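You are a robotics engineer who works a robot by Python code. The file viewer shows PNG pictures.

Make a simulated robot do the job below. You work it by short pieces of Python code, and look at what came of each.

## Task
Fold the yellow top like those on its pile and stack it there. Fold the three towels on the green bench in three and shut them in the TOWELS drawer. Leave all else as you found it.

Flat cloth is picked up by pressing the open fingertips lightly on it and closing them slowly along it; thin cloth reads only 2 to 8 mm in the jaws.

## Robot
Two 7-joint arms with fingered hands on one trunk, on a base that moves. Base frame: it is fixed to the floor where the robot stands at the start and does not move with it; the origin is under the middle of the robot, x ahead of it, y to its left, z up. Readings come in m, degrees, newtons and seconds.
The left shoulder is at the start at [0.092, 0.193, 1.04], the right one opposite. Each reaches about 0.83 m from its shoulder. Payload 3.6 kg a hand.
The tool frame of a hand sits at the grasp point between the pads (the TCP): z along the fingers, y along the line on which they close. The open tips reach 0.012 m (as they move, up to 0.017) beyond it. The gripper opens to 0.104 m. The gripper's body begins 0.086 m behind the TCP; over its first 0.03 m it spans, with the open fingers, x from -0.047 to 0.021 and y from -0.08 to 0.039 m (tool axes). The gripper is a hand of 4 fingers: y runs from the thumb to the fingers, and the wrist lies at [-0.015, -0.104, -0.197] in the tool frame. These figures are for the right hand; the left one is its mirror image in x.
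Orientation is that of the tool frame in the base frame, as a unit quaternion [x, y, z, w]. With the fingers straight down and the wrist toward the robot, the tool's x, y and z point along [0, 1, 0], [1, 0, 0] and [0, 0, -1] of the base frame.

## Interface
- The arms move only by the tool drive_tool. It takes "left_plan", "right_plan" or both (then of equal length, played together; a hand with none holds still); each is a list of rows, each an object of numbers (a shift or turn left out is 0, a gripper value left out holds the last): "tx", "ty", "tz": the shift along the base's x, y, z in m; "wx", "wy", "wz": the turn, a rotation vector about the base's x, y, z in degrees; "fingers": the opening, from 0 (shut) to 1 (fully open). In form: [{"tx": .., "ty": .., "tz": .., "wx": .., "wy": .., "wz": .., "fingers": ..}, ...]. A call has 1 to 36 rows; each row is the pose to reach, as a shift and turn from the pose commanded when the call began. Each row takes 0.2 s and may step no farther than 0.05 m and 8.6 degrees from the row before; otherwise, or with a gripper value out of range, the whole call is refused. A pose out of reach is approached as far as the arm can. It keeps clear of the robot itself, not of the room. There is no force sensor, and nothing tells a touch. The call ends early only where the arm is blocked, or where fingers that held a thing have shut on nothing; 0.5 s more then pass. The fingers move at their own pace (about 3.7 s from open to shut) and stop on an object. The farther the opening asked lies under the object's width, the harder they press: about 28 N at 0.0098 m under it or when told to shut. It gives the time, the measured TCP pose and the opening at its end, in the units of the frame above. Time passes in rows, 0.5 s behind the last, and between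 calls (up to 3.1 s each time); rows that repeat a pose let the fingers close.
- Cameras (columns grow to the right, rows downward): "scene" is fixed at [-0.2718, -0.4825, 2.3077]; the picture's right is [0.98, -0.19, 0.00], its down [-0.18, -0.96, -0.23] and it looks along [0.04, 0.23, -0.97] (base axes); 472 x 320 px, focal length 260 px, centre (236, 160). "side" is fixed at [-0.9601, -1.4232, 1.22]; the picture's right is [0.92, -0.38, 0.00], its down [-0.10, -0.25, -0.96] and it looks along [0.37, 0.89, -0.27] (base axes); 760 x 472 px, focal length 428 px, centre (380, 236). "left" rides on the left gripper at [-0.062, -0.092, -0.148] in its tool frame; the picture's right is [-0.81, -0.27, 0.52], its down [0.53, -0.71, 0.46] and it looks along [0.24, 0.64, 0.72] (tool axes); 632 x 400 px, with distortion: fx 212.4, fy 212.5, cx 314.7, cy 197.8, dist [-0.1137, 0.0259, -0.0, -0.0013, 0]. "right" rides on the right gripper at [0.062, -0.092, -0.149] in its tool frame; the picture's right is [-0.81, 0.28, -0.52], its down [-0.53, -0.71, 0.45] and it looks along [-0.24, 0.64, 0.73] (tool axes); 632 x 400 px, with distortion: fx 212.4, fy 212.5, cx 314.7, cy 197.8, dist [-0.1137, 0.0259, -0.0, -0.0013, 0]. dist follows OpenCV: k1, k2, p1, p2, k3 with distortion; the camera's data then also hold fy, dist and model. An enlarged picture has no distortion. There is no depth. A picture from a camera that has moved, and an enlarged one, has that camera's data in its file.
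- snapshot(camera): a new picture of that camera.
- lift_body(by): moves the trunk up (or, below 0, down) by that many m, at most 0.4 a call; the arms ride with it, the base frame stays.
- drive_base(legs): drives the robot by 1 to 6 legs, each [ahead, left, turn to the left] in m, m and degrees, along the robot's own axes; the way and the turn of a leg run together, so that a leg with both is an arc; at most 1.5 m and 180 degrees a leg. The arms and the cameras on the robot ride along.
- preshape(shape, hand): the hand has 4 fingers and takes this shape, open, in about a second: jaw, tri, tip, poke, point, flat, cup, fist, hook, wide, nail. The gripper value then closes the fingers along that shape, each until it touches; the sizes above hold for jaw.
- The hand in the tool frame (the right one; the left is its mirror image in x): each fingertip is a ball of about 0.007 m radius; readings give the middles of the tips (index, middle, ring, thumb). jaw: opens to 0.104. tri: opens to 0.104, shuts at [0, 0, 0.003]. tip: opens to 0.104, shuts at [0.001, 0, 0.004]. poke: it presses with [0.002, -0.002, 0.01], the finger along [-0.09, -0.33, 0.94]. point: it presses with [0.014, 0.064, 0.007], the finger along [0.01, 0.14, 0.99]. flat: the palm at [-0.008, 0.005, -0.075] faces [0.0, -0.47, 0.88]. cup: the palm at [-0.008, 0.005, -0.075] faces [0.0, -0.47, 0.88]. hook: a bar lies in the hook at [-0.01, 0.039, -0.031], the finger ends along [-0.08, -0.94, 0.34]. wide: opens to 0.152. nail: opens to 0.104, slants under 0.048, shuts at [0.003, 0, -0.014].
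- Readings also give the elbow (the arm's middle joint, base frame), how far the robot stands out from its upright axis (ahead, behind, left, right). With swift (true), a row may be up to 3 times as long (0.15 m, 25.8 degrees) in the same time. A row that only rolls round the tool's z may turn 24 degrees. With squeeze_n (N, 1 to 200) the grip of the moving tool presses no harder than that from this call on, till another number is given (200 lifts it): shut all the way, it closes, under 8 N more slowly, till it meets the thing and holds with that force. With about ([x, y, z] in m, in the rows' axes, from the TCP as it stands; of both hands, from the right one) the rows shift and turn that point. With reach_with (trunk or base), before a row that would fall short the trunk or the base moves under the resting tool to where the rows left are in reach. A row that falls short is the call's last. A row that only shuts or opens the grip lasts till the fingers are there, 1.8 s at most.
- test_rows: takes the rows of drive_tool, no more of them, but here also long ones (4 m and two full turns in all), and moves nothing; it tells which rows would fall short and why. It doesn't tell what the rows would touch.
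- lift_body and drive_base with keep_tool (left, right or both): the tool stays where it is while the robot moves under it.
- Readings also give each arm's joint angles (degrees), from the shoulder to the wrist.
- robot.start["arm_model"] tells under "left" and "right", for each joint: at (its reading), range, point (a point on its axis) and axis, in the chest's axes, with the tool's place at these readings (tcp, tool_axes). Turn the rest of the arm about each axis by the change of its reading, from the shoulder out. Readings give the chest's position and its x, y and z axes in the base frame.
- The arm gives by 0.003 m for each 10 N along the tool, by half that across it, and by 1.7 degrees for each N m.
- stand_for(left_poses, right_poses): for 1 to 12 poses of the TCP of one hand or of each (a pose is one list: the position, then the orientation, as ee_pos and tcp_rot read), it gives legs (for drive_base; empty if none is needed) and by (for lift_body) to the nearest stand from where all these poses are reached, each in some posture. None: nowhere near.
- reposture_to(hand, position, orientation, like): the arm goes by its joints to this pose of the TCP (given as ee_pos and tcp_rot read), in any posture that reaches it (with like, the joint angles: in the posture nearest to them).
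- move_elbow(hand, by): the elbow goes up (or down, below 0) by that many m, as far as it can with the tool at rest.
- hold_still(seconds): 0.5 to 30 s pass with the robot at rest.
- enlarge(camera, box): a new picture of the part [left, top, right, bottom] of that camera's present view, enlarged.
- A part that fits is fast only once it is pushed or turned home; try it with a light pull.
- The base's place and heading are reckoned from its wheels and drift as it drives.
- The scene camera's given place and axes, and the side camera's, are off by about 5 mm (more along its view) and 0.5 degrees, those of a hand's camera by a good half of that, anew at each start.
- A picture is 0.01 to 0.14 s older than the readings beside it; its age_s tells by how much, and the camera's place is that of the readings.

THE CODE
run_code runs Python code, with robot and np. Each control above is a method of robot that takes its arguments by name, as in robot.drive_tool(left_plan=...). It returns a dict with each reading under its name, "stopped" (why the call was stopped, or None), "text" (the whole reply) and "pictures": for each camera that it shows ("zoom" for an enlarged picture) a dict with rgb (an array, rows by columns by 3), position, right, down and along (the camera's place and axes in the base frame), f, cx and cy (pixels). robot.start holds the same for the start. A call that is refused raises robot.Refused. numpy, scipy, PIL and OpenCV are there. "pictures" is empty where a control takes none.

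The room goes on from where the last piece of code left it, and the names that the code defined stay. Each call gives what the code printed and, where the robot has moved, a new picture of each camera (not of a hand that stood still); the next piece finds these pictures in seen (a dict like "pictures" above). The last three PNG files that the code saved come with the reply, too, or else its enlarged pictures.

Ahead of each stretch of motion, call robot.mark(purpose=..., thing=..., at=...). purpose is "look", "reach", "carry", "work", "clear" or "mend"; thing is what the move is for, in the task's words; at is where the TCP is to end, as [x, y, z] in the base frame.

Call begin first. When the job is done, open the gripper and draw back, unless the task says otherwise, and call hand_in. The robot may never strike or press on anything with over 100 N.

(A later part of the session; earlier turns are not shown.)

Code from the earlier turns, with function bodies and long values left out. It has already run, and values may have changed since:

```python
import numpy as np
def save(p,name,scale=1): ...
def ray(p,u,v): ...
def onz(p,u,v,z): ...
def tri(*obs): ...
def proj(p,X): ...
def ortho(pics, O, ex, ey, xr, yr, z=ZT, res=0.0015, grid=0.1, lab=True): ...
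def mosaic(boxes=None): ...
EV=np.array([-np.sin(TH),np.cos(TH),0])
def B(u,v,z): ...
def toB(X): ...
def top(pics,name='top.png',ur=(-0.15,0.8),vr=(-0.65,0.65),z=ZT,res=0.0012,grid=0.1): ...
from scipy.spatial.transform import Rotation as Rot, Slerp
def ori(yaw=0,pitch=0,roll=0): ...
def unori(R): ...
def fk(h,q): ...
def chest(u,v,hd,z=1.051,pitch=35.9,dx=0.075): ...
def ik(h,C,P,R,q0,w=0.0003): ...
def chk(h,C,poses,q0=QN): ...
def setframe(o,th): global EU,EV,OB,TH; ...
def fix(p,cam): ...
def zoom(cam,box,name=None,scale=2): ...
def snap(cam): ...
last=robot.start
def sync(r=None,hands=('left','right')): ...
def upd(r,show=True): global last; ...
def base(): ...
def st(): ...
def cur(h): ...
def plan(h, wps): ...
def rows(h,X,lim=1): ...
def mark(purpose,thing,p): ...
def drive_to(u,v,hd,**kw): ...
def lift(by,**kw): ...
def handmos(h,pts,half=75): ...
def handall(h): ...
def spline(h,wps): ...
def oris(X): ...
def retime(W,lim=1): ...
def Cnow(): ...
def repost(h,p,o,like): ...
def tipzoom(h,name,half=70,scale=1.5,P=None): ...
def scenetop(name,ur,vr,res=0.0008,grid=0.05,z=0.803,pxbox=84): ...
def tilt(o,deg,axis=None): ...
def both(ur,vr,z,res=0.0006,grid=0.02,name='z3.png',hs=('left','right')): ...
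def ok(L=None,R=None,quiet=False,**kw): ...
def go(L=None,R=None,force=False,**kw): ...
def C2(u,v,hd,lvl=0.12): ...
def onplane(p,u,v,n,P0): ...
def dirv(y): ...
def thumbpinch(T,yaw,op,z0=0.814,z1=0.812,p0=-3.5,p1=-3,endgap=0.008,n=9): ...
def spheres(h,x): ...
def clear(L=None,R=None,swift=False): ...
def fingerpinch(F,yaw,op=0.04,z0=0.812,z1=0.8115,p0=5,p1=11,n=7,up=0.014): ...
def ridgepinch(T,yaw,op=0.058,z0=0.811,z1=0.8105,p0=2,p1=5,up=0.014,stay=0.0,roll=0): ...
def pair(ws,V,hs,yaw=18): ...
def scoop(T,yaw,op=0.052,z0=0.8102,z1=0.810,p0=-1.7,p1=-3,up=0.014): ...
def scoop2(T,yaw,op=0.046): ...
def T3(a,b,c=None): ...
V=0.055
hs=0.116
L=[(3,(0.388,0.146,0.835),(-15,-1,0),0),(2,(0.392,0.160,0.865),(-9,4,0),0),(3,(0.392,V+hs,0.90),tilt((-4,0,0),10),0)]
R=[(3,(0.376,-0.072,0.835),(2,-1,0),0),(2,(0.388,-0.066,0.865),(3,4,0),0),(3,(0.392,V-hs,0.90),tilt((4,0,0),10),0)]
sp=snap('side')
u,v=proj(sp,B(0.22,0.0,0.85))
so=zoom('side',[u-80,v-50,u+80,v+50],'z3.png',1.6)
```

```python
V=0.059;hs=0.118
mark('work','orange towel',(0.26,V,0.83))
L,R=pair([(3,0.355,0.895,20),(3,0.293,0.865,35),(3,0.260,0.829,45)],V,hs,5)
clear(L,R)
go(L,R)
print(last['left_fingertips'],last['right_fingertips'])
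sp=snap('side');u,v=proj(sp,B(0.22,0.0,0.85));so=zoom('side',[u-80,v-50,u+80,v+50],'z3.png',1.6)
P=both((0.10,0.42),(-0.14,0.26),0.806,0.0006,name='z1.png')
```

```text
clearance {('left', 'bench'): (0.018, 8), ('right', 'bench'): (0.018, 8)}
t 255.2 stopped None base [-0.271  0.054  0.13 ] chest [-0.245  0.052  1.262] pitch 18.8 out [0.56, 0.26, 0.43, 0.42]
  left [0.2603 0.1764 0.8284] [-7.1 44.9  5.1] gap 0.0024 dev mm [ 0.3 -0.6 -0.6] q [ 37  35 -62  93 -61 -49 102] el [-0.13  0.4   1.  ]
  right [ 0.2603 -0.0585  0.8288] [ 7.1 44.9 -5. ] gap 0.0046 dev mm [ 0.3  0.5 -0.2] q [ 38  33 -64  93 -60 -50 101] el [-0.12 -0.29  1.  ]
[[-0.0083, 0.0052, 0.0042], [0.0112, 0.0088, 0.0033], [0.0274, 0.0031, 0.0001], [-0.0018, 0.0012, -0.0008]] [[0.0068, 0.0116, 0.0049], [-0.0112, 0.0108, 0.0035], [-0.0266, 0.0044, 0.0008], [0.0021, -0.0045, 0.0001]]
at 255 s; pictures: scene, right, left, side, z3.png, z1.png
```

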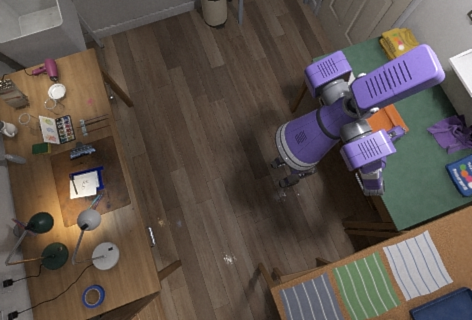

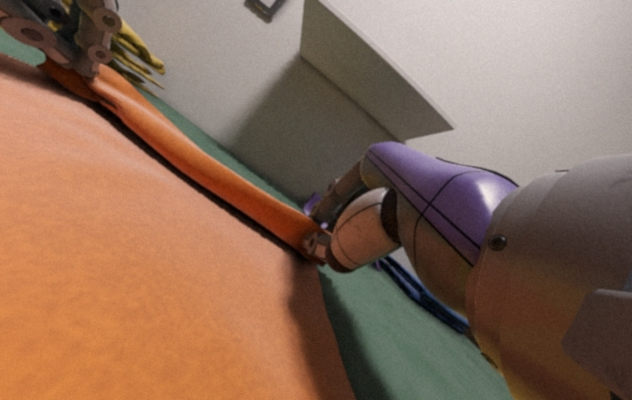

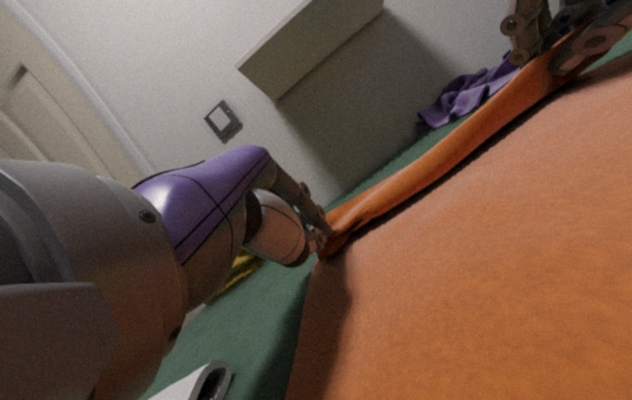

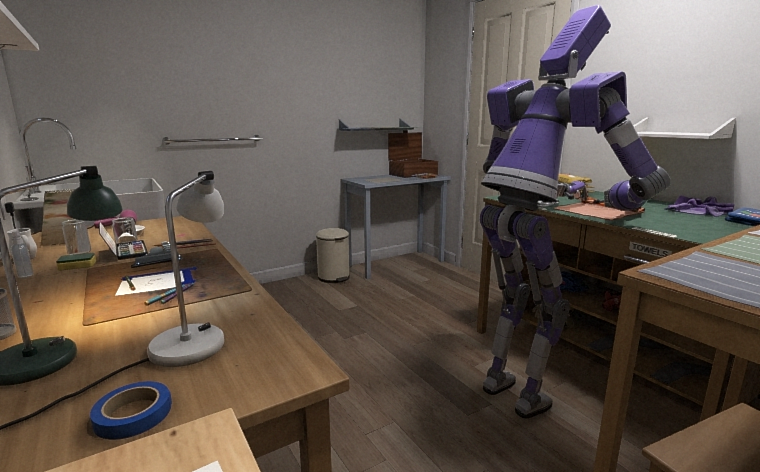

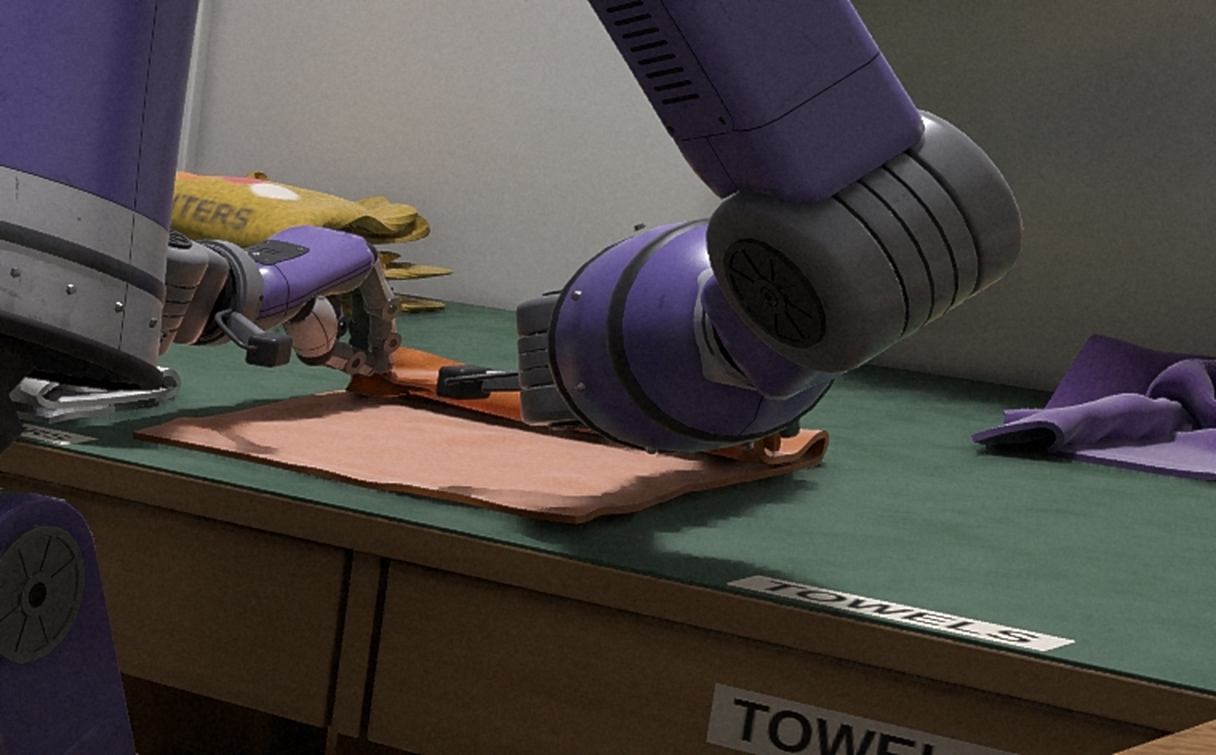

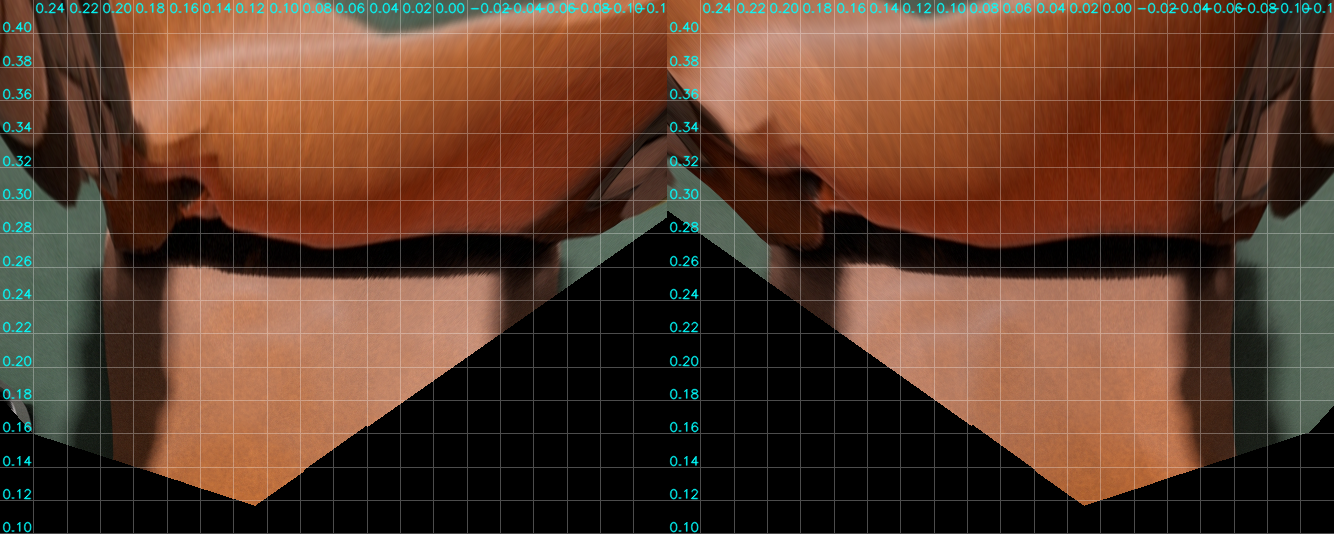

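```python
print(toB(onz(so,828/1.6,445/1.6,0.812)), toB(onplane(so,828/1.6,445/1.6,B(0,-0.078,0),EV)) if True else 0)
tipzoom('left','z1.png',half=55,scale=1.5);tipzoom('right','z2.png',half=55,scale=1.5)
u,v=proj(sp,B(0.29,-0.07,0.82));so=zoom('side',[u-32,v-20,u+32,v+20],'z3.png',1.4)
```

```text
[ 0.3346 -0.0717  0.812 ] [-1.8681 -1.1261  1.2599]
at 255 s; pictures: z1.png, z2.png, z3.png
```

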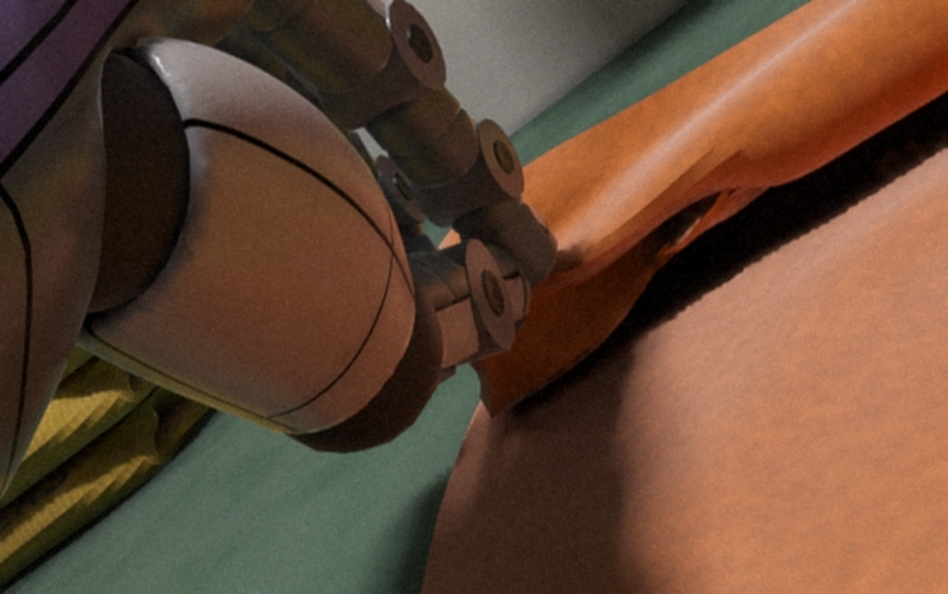

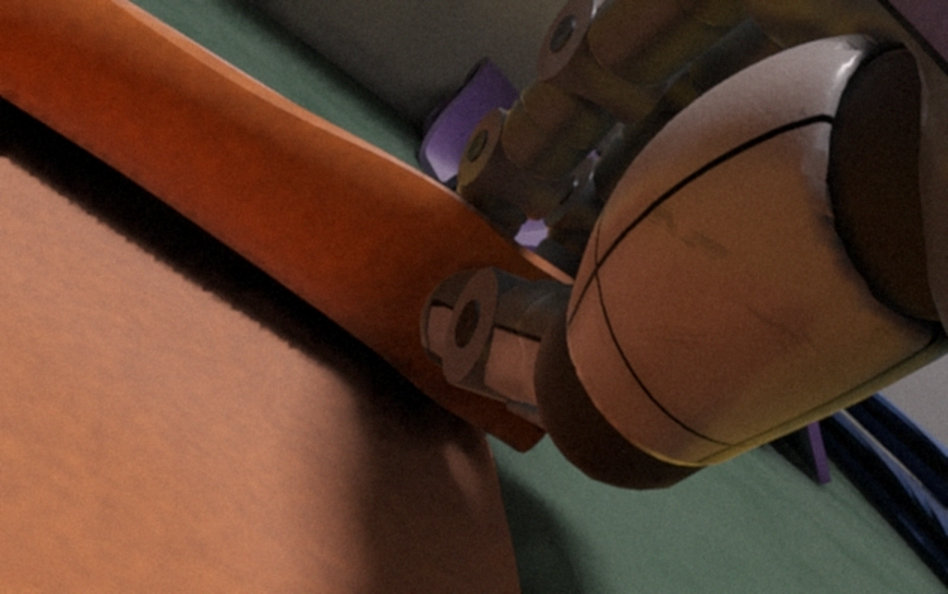

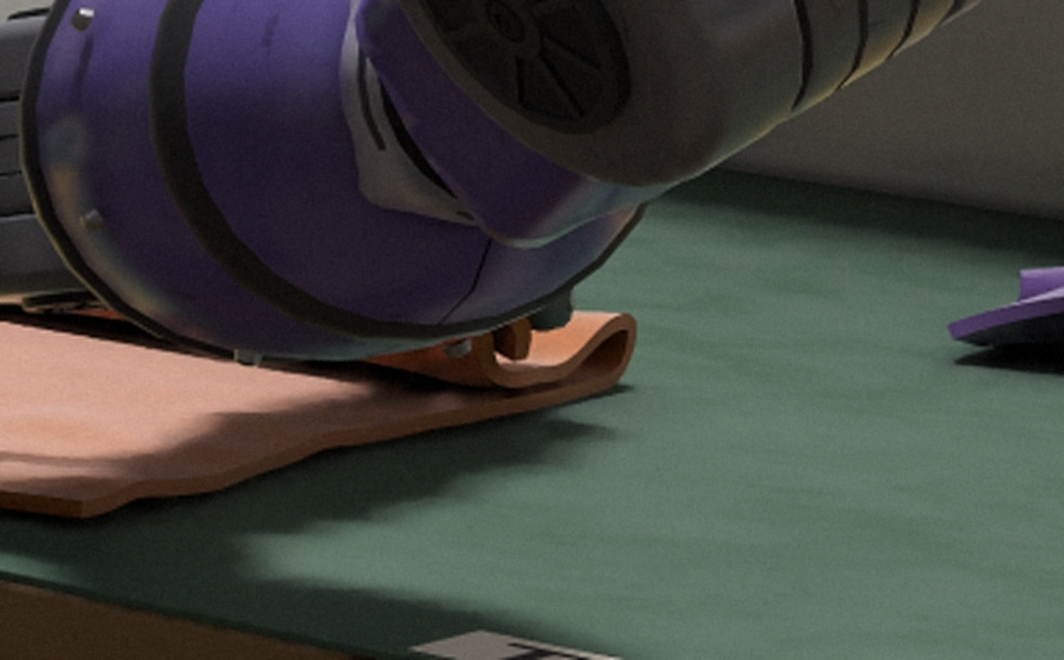

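```python
mark('clear','orange towel',(0.19,V,0.86))
L,R=pair([(3,0.250,0.832,42,0.02),(3,0.215,0.828,32,0.022),(2,0.19,0.832,25,0.026),(3,0.195,0.87,12,0.04),(3,0.26,0.875,0,0.046)],V,hs,5)
clear(L,R)
go(L,R)
sp=snap('side');u,v=proj(sp,B(0.22,0.0,0.83));so=zoom('side',[u-80,v-50,u+80,v+50],'z3.png',1.6)
P=both((0.12,0.42),(-0.14,0.26),0.809,0.00055,name='z1.png')
```

```text
clearance {('left', 'bench'): (0.021, 0), ('right', 'bench'): (0.021, 0)}
t 258.6 stopped None base [-0.271  0.054  0.13 ] chest [-0.245  0.052  1.262] pitch 18.8 out [0.6, 0.26, 0.44, 0.43]
  left [0.2604 0.1768 0.8746] [-5.1 -0.5 -0.1] gap 0.0454 dev mm [ 0.4 -0.2 -0.4] q [ 62  38 -61 100  27 -69  52] el [-0.04  0.41  1.07]
  right [ 0.2605 -0.0589  0.8748] [ 5.  -0.2 -0.1] gap 0.0451 dev mm [ 0.5  0.1 -0.2] q [ 62  35 -60 100  25 -70  52] el [-0.03 -0.3   1.07]
at 259 s; pictures: scene, right, left, side, z3.png, z1.png
```

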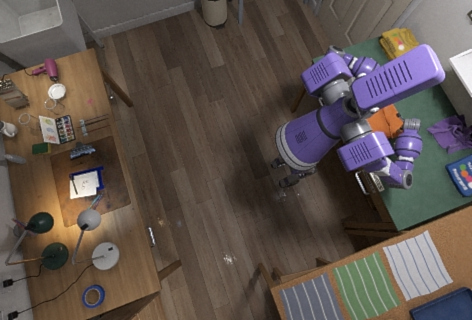

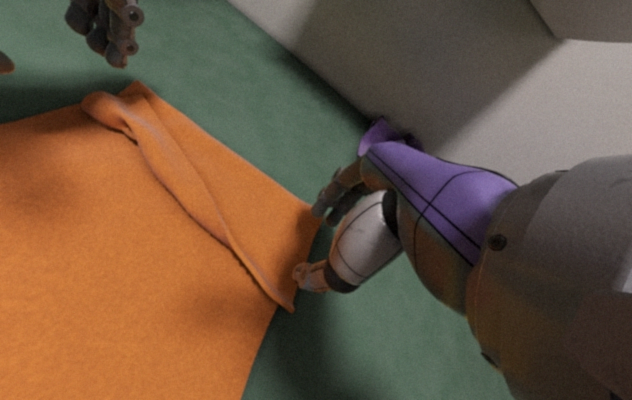

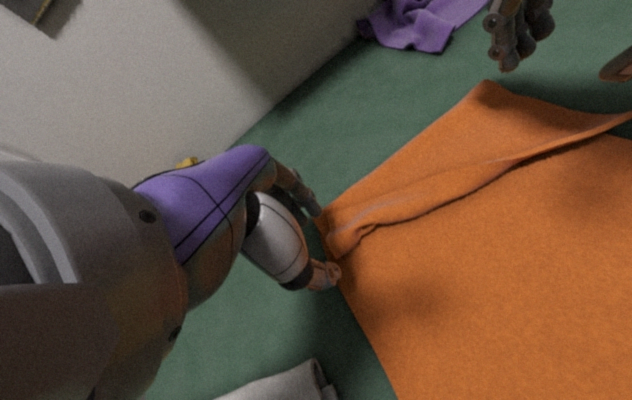

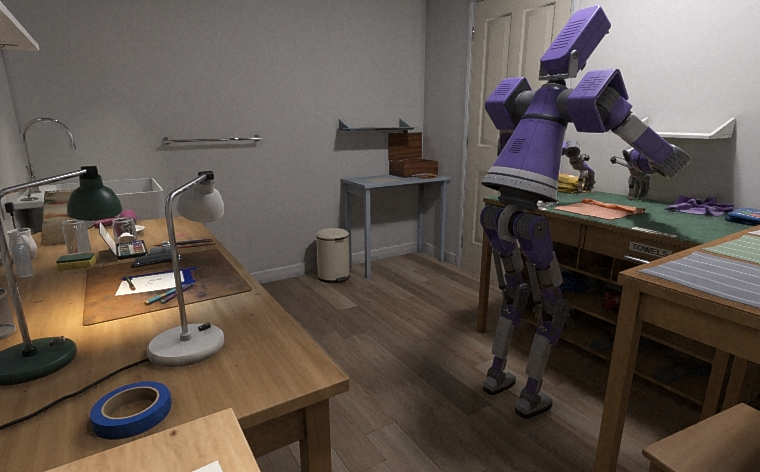

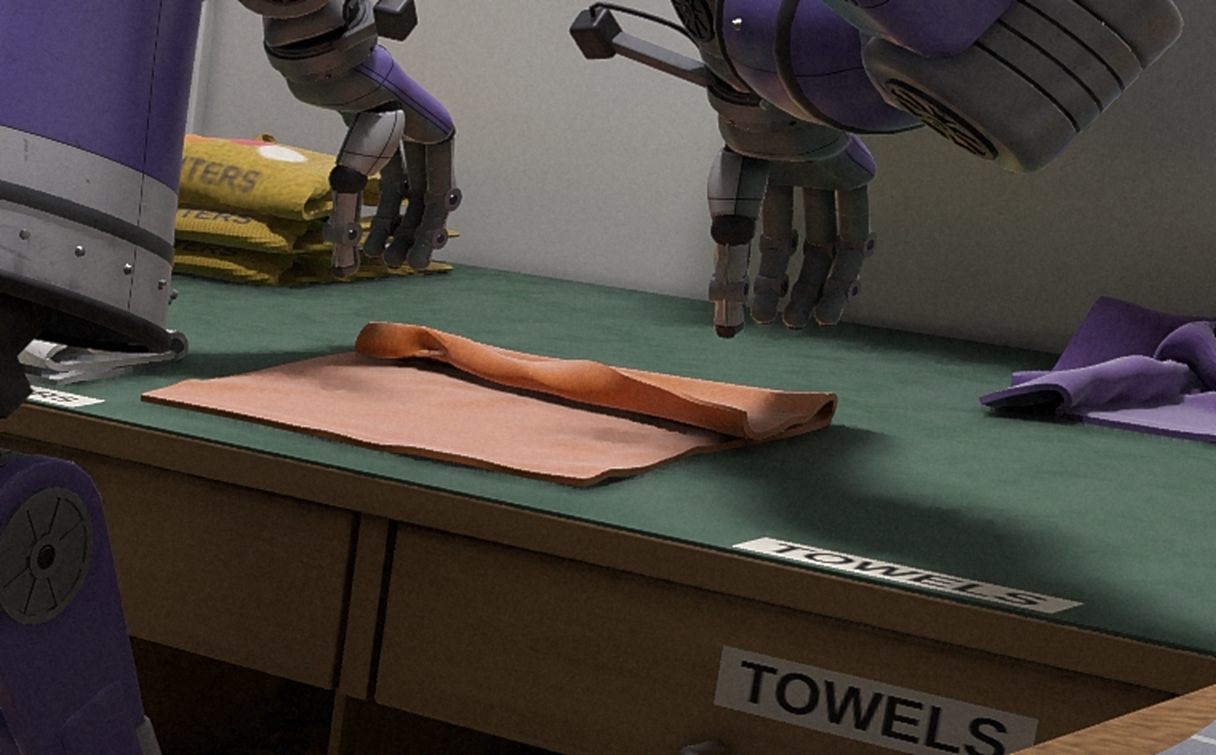

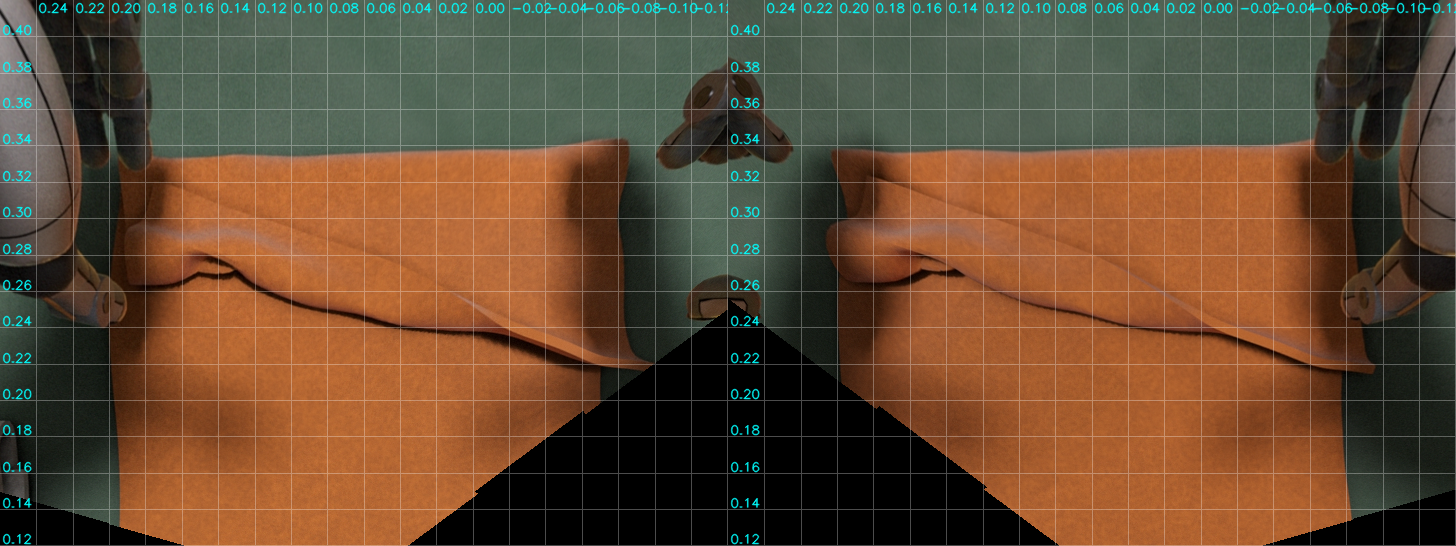

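```python
oa=tipzoom('left','z1.png',half=50,scale=1.8,P=(0.29,0.15,0.812));ob=tipzoom('right','z2.png',half=45,scale=1.8,P=(0.29,0.15,0.812))
u,v=proj(sp,B(0.29,0.10,0.815));so=zoom('side',[u-40,v-25,u+40,v+25],'z3.png',1.6)
```

```text
at 259 s; pictures: z1.png, z2.png, z3.png
```

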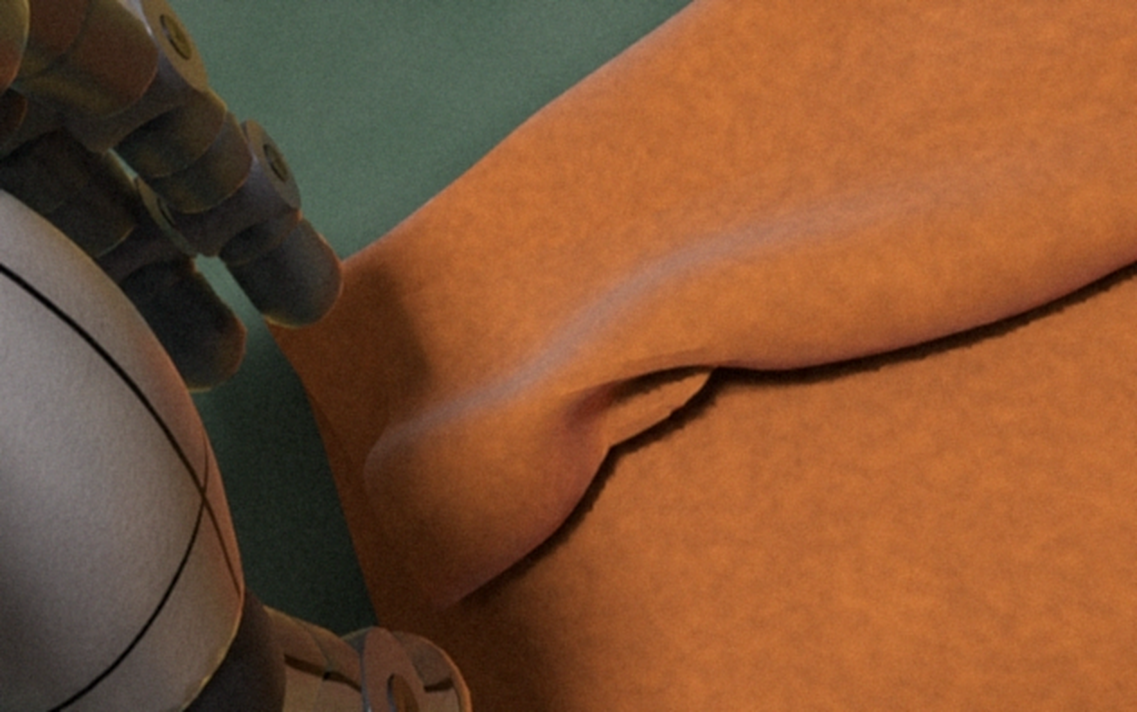

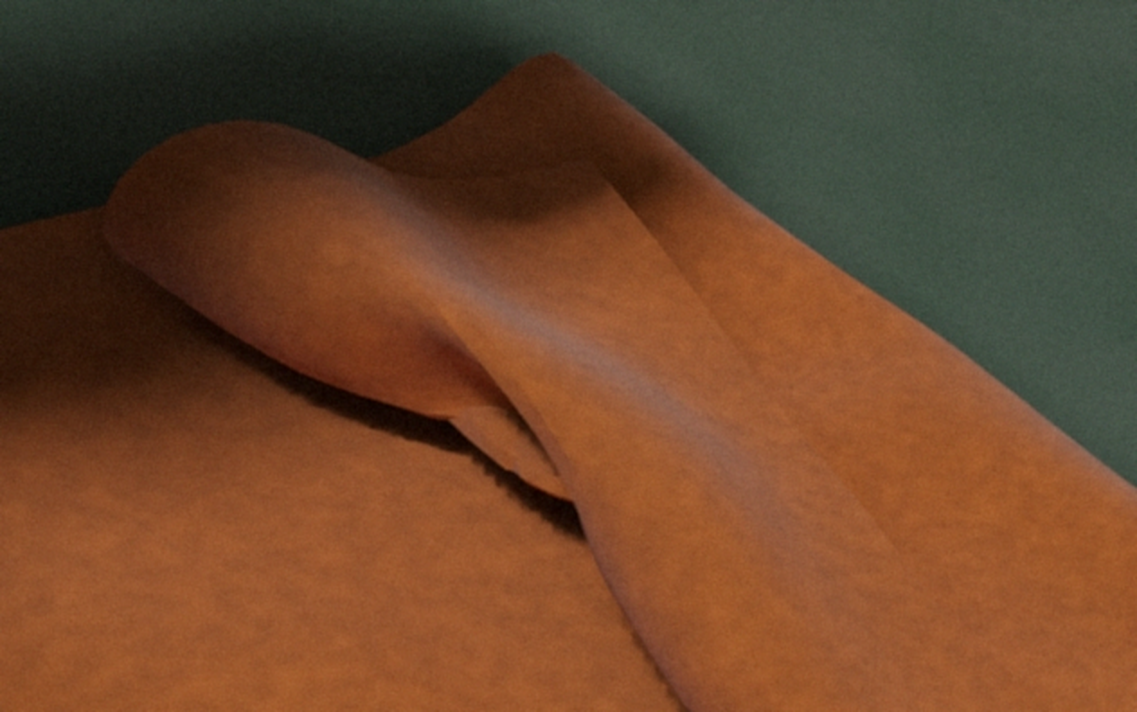

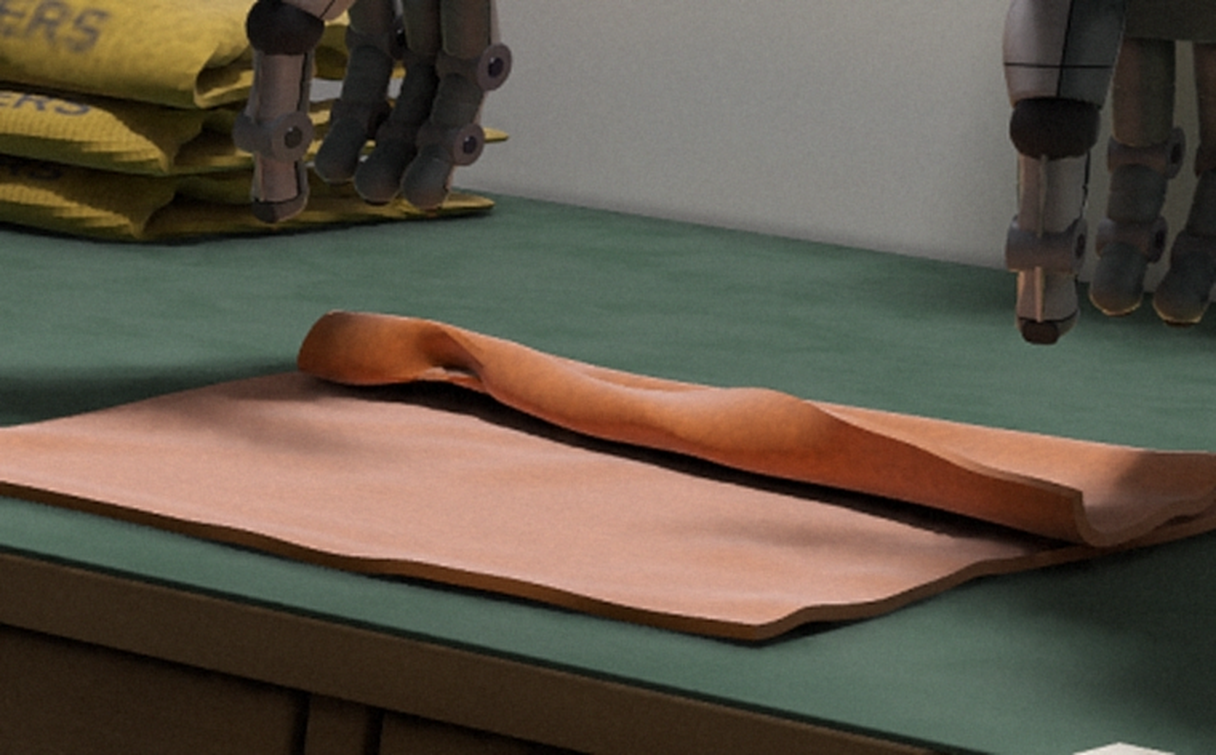

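```python
def attip(h,P,o,op,which='mid'):
    m=1 if h=='right' else -1
    t={'mid':(-0.011*m,op/2+0.007,0.004),'thumb':(0,-op/2-0.008,0.0025)}[which]
    return tuple(toB(B(*P)-ori(*o).apply(t)))
o=(-8,-22,-5);op=0.06
pts=[(3,(0.326,0.160,0.840)),(3,(0.326,0.160,0.8152)),(3,(0.300,0.163,0.8155)),(4,(0.245,0.171,0.816)),(3,(0.205,0.177,0.817))]
L=[(n,attip('left',p,o,op),o,op) for n,p in pts]
print(np.round([w[1] for w in L],3))
clear(L,None);print(ok(L,None))
```

```text
[[0.292 0.154 0.858]
 [0.292 0.154 0.834]
 [0.266 0.157 0.834]
 [0.211 0.165 0.834]
 [0.171 0.171 0.835]]
clearance {('left', 'bench'): (0.041, 7)}
17 rows: every row is in reach
True
at 259 s; pictures: scene, side
```

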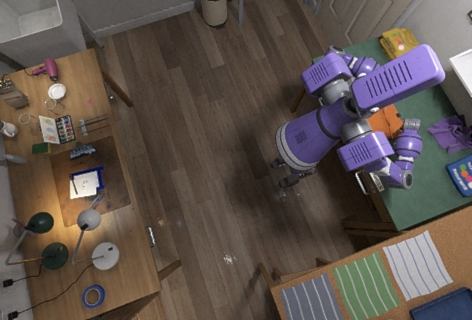

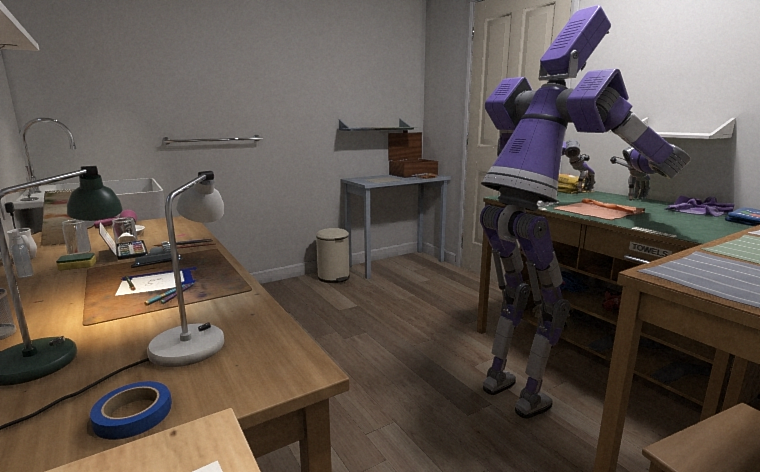

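```python
print(last['left_fingertips'],last['right_fingertips'])
def tipsB(h):
    R=Rot.from_quat(last[h+'_tcp_rot']);return np.array([toB(np.array(last[h+'_ee_pos'])+R.apply(t)) for t in last[h+'_fingertips']])
print(tipsB('left').round(4))
X,e=tri((ob,595/1.8,163/1.8),(oa,392/1.8,385/1.8));print(toB(X),e)
for z in(0.812,0.816):print(toB(onz(ob,595/1.8,163/1.8,z)).round(4),toB(onz(ob,750/1.8,365/1.8,z)).round(4),toB(onz(ob,890/1.8,550/1.8,z)).round(4),toB(onz(ob,555/1.8,55/1.8,z)).round(4))
```

```text
[[-0.0059, 0.0301, 0.0038], [0.0108, 0.0295, 0.0037], [0.0283, 0.0298, 0.0019], [-0.0001, -0.0313, 0.0031]] [[0.0064, 0.0296, 0.0045], [-0.0111, 0.0297, 0.004], [-0.0284, 0.0304, 0.0001], [-0.0005, -0.0312, 0.003]]
[[0.2898 0.1682 0.8706]
 [0.2907 0.1849 0.8706]
 [0.2926 0.2023 0.8724]
 [0.2292 0.1794 0.8718]]
[0.3121 0.1779 0.8121] [0.0078, 0.0078]
[0.3218 0.1805 0.812 ] [0.3077 0.1408 0.812 ] [0.2947 0.1053 0.812 ] [0.3347 0.2001 0.812 ]
[0.3188 0.177  0.816 ] [0.3049 0.1381 0.816 ] [0.2922 0.1032 0.816 ] [0.3314 0.1962 0.816 ]
at 259 s; pictures: none, as the robot has not moved
```

```python
mark('mend','orange towel',(0.175,0.175,0.835))
o=(-16,-22,-4)
pts=[(4,(0.326,0.158,0.836)),(2,(0.325,0.158,0.8152)),(3,(0.298,0.164,0.8155)),(3,(0.262,0.170,0.816))]
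L=[(n,attip('left',p,o,op),o,op) for n,p in pts]
go(L,None);print(tipsB('left').round(4))
ob=tipzoom('right','z2.png',half=60,scale=1.6,P=(0.27,0.14,0.812))
u,v=proj(sp,B(0.25,0.08,0.815));so=zoom('side',[u-55,v-34,u+55,v+34],'z3.png',1.6)
```

```text
t 261.6 stopped None base [-0.271  0.054  0.13 ] chest [-0.246  0.052  1.262] pitch 18.8 out [0.6, 0.26, 0.41, 0.43]
  left [0.2281 0.1682 0.834 ] [-16. -22.  -4.] gap 0.0586 dev mm [ 0.3 -0.5 -0.3] q [ 67  32 -63  84  51 -73  31] el [-0.01  0.39  1.08]
  right [ 0.2602 -0.059   0.8752] [ 4.9  0.1 -0.1] gap 0.0451 dev mm [ 0.2 -0.   0.2] q [ 61  35 -60 100  25 -70  52] el [-0.03 -0.3   1.07]
[[0.2583 0.1531 0.8165]
 [0.2618 0.1697 0.8157]
 [0.2678 0.1861 0.8178]
 [0.1934 0.1775 0.845 ]]
at 262 s; pictures: scene, left, side, z2.png, z3.png
```

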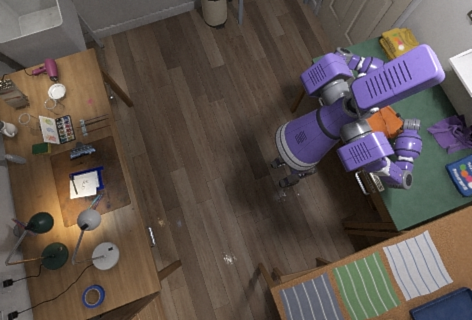

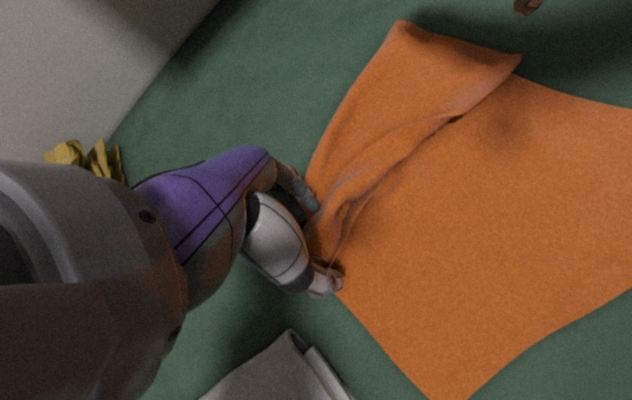

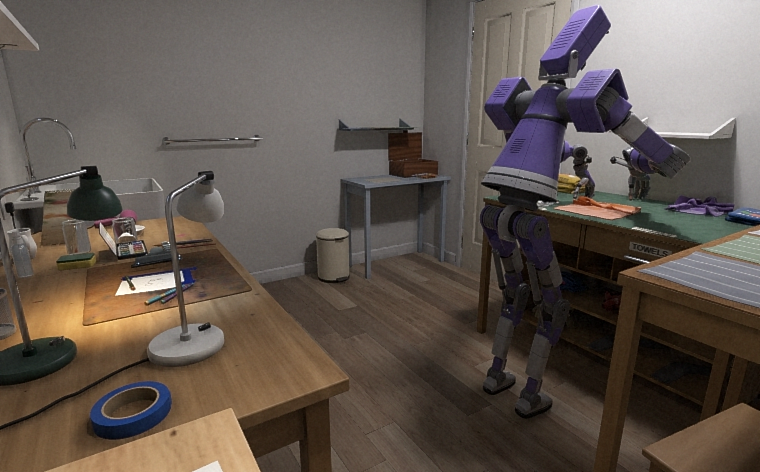

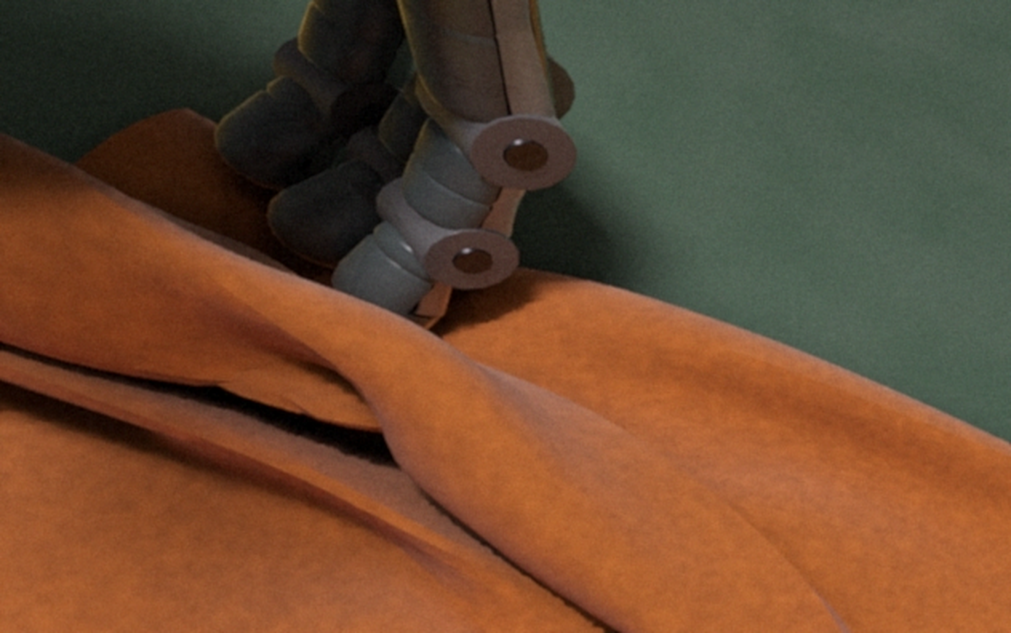

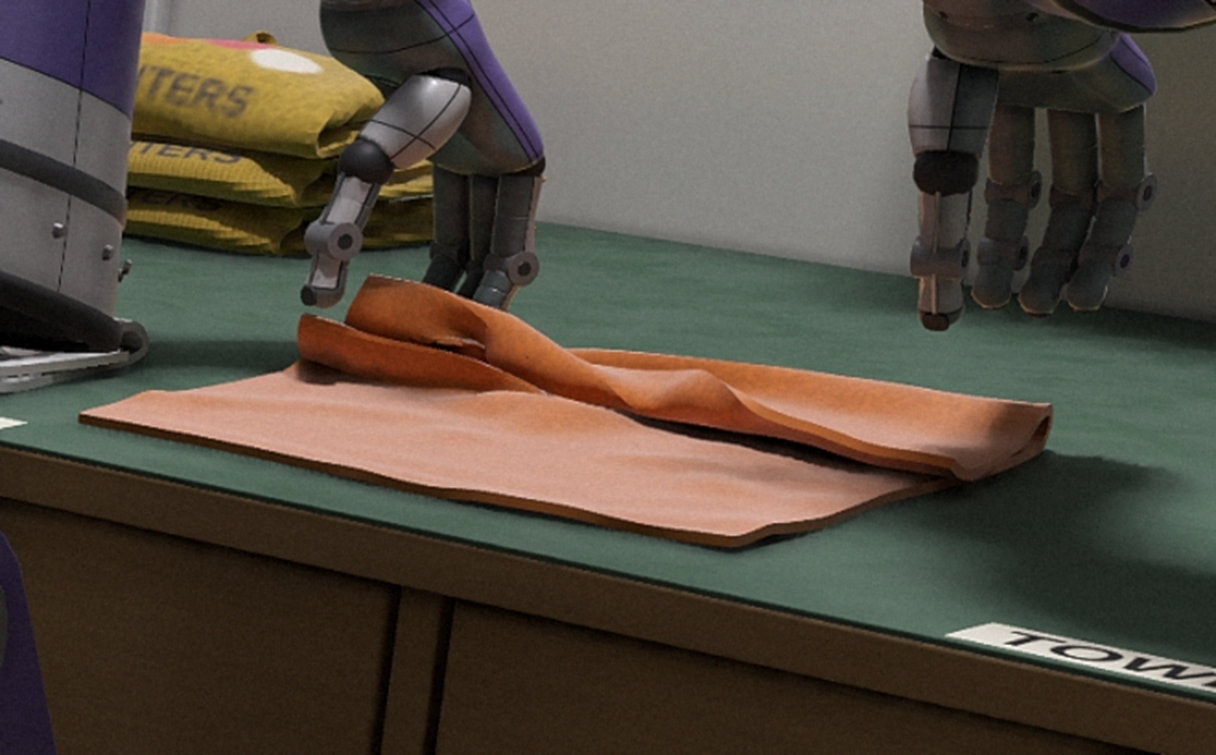

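```python
pts=[(3,(0.298,0.164,0.8150)),(3,(0.327,0.158,0.8150))]
L=[(n,attip('left',p,o,op),o,op) for n,p in pts]
o2=(-14,-8,-3)
L+=[(3,attip('left',(0.328,0.158,0.845),o,0.05),o,0.05),(5,attip('left',(0.322,0.16,0.856),o2,0.014),o2,0.014)]
go(L,None);print(tipsB('left').round(4))
ob=tipzoom('right','z2.png',half=60,scale=1.6,P=(0.28,0.14,0.812))
so=zoom('side',[u-55,v-34,u+55,v+34],'z3.png',1.6)
P=both((0.12,0.42),(-0.14,0.26),0.811,0.00055,name='z1.png')
```

```text
t 264.9 stopped None base [-0.271  0.054  0.13 ] chest [-0.246  0.052  1.262] pitch 18.7 out [0.64, 0.26, 0.39, 0.43]
  left [0.307  0.1528 0.8632] [-14.   -8.2  -2.9] gap 0.0178 dev mm [0.5 0.1 0.7] q [ 71  28 -62  78  44 -63  32] el [0.01 0.37 1.09]
  right [ 0.2602 -0.0589  0.8751] [ 4.9  0.1 -0.1] gap 0.0451 dev mm [0.2 0.1 0.1] q [ 61  35 -60 100  25 -70  52] el [-0.03 -0.3   1.07]
[[0.3186 0.1435 0.8579]
 [0.3222 0.1602 0.8574]
 [0.3278 0.1758 0.8581]
 [0.2911 0.1563 0.8619]]
at 265 s; pictures: scene, left, side, z2.png, z3.png, z1.png
```

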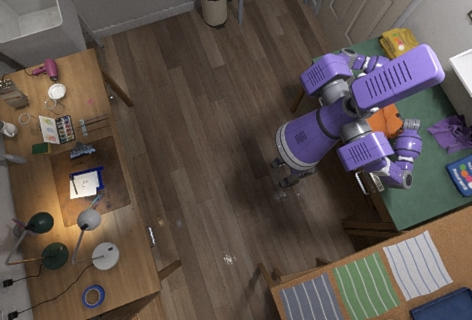

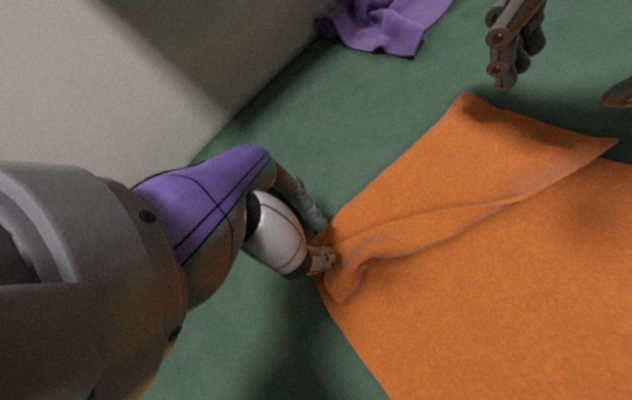

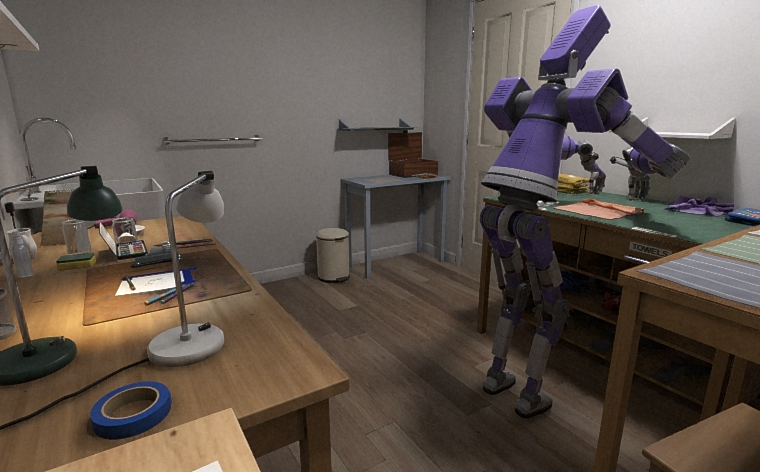

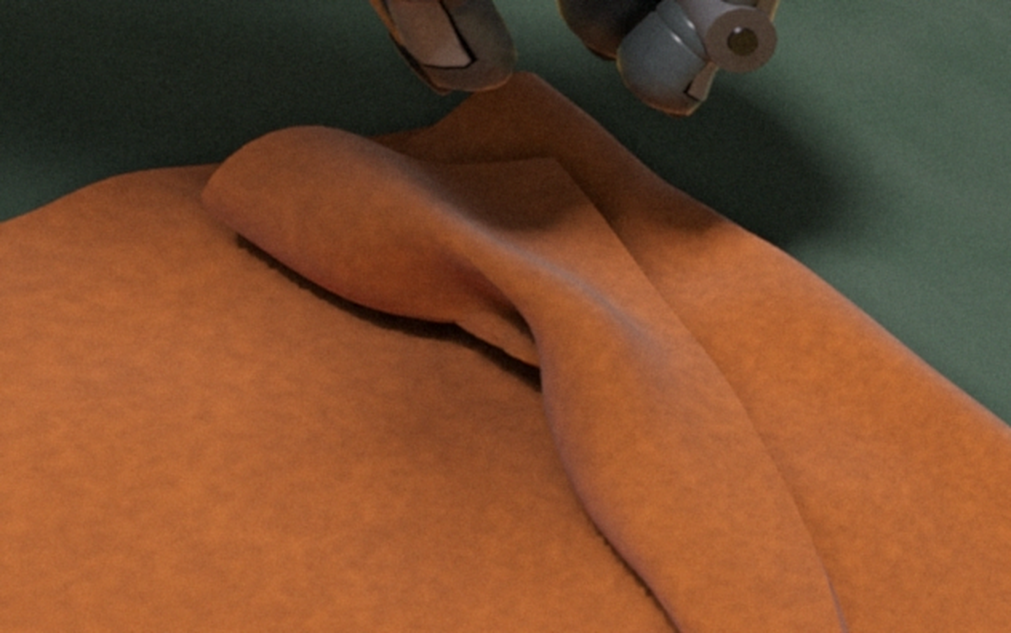

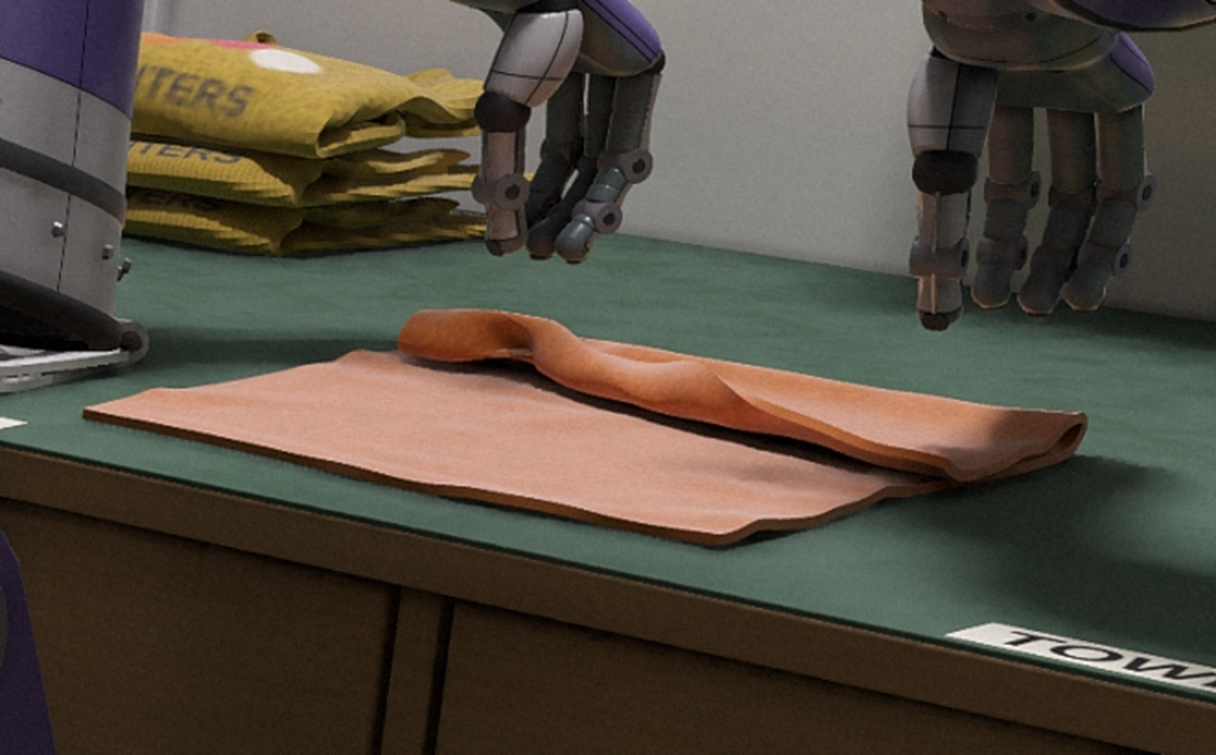

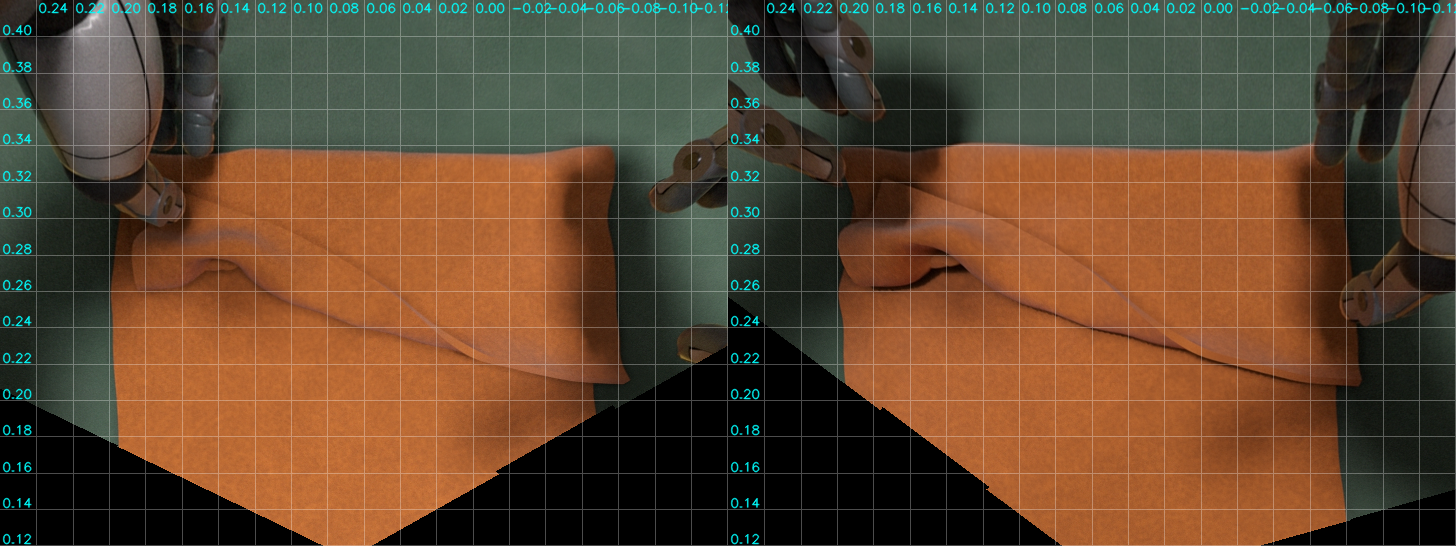

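```python
def combpose(op,F,dz,yaw=-13,roll=-3,h='left'):
    sep=op+0.015;o=(yaw,-np.degrees(np.arcsin((dz-0.001)/sep)),roll);return attip(h,F,o,op),o
F=(0.326,0.160,0.8122)
L=[(2,)+combpose(0.014,(0.326,0.160,0.83),0.0045)+(0.014,),(2,)+combpose(0.014,F,0.0045)+(0.014,)]
for opn,dz in[(0.029,0.0042),(0.044,0.004),(0.059,0.004),(0.074,0.004),(0.089,0.004),(0.104,0.004)]:
    L.append((3,)+combpose(opn,F,dz)+(opn,))
print(np.round([w[1]+w[2] for w in L],3))
go(L,None);print(tipsB('left').round(4))
ob=tipzoom('right','z2.png',half=75,scale=1.6,P=(0.26,0.14,0.812))
so=zoom('side',[u-55,v-34,u+55,v+34],'z3.png',1.6)
P=both((0.12,0.42),(-0.14,0.26),0.809,0.00055,name='z1.png')
```

```text
[[  0.311   0.153   0.836 -13.     -6.932  -3.   ]
 [  0.311   0.153   0.818 -13.     -6.932  -3.   ]
 [  0.303   0.154   0.818 -13.     -4.171  -3.   ]
 [  0.296   0.156   0.818 -13.     -2.915  -3.   ]
 [  0.288   0.158   0.818 -13.     -2.323  -3.   ]
 [  0.281   0.159   0.818 -13.     -1.932  -3.   ]
 [  0.274   0.161   0.818 -13.     -1.653  -3.   ]
 [  0.266   0.163   0.818 -13.     -1.445  -3.   ]]
t 269.8 stopped None base [-0.271  0.054  0.13 ] chest [-0.246  0.052  1.262] pitch 18.7 out [0.62, 0.26, 0.42, 0.43]
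  left [0.2664 0.1628 0.819 ] [-13.   -1.4  -3. ] gap 0.1034 dev mm [0.2 0.  0.7] q [ 59  34 -61  89  31 -55  41] el [-0.04  0.4   1.06]
  right [ 0.26   -0.0588  0.8752] [ 4.9  0.1 -0.1] gap 0.0451 dev mm [0.  0.2 0.2] q [ 61  35 -60 100  25 -70  52] el [-0.03 -0.3   1.07]
[[0.3216 0.1441 0.8141]
 [0.3301 0.1588 0.8135]
 [0.3311 0.1761 0.8155]
 [0.2089 0.1756 0.8183]]
at 270 s; pictures: scene, left, side, z2.png, z3.png, z1.png
```

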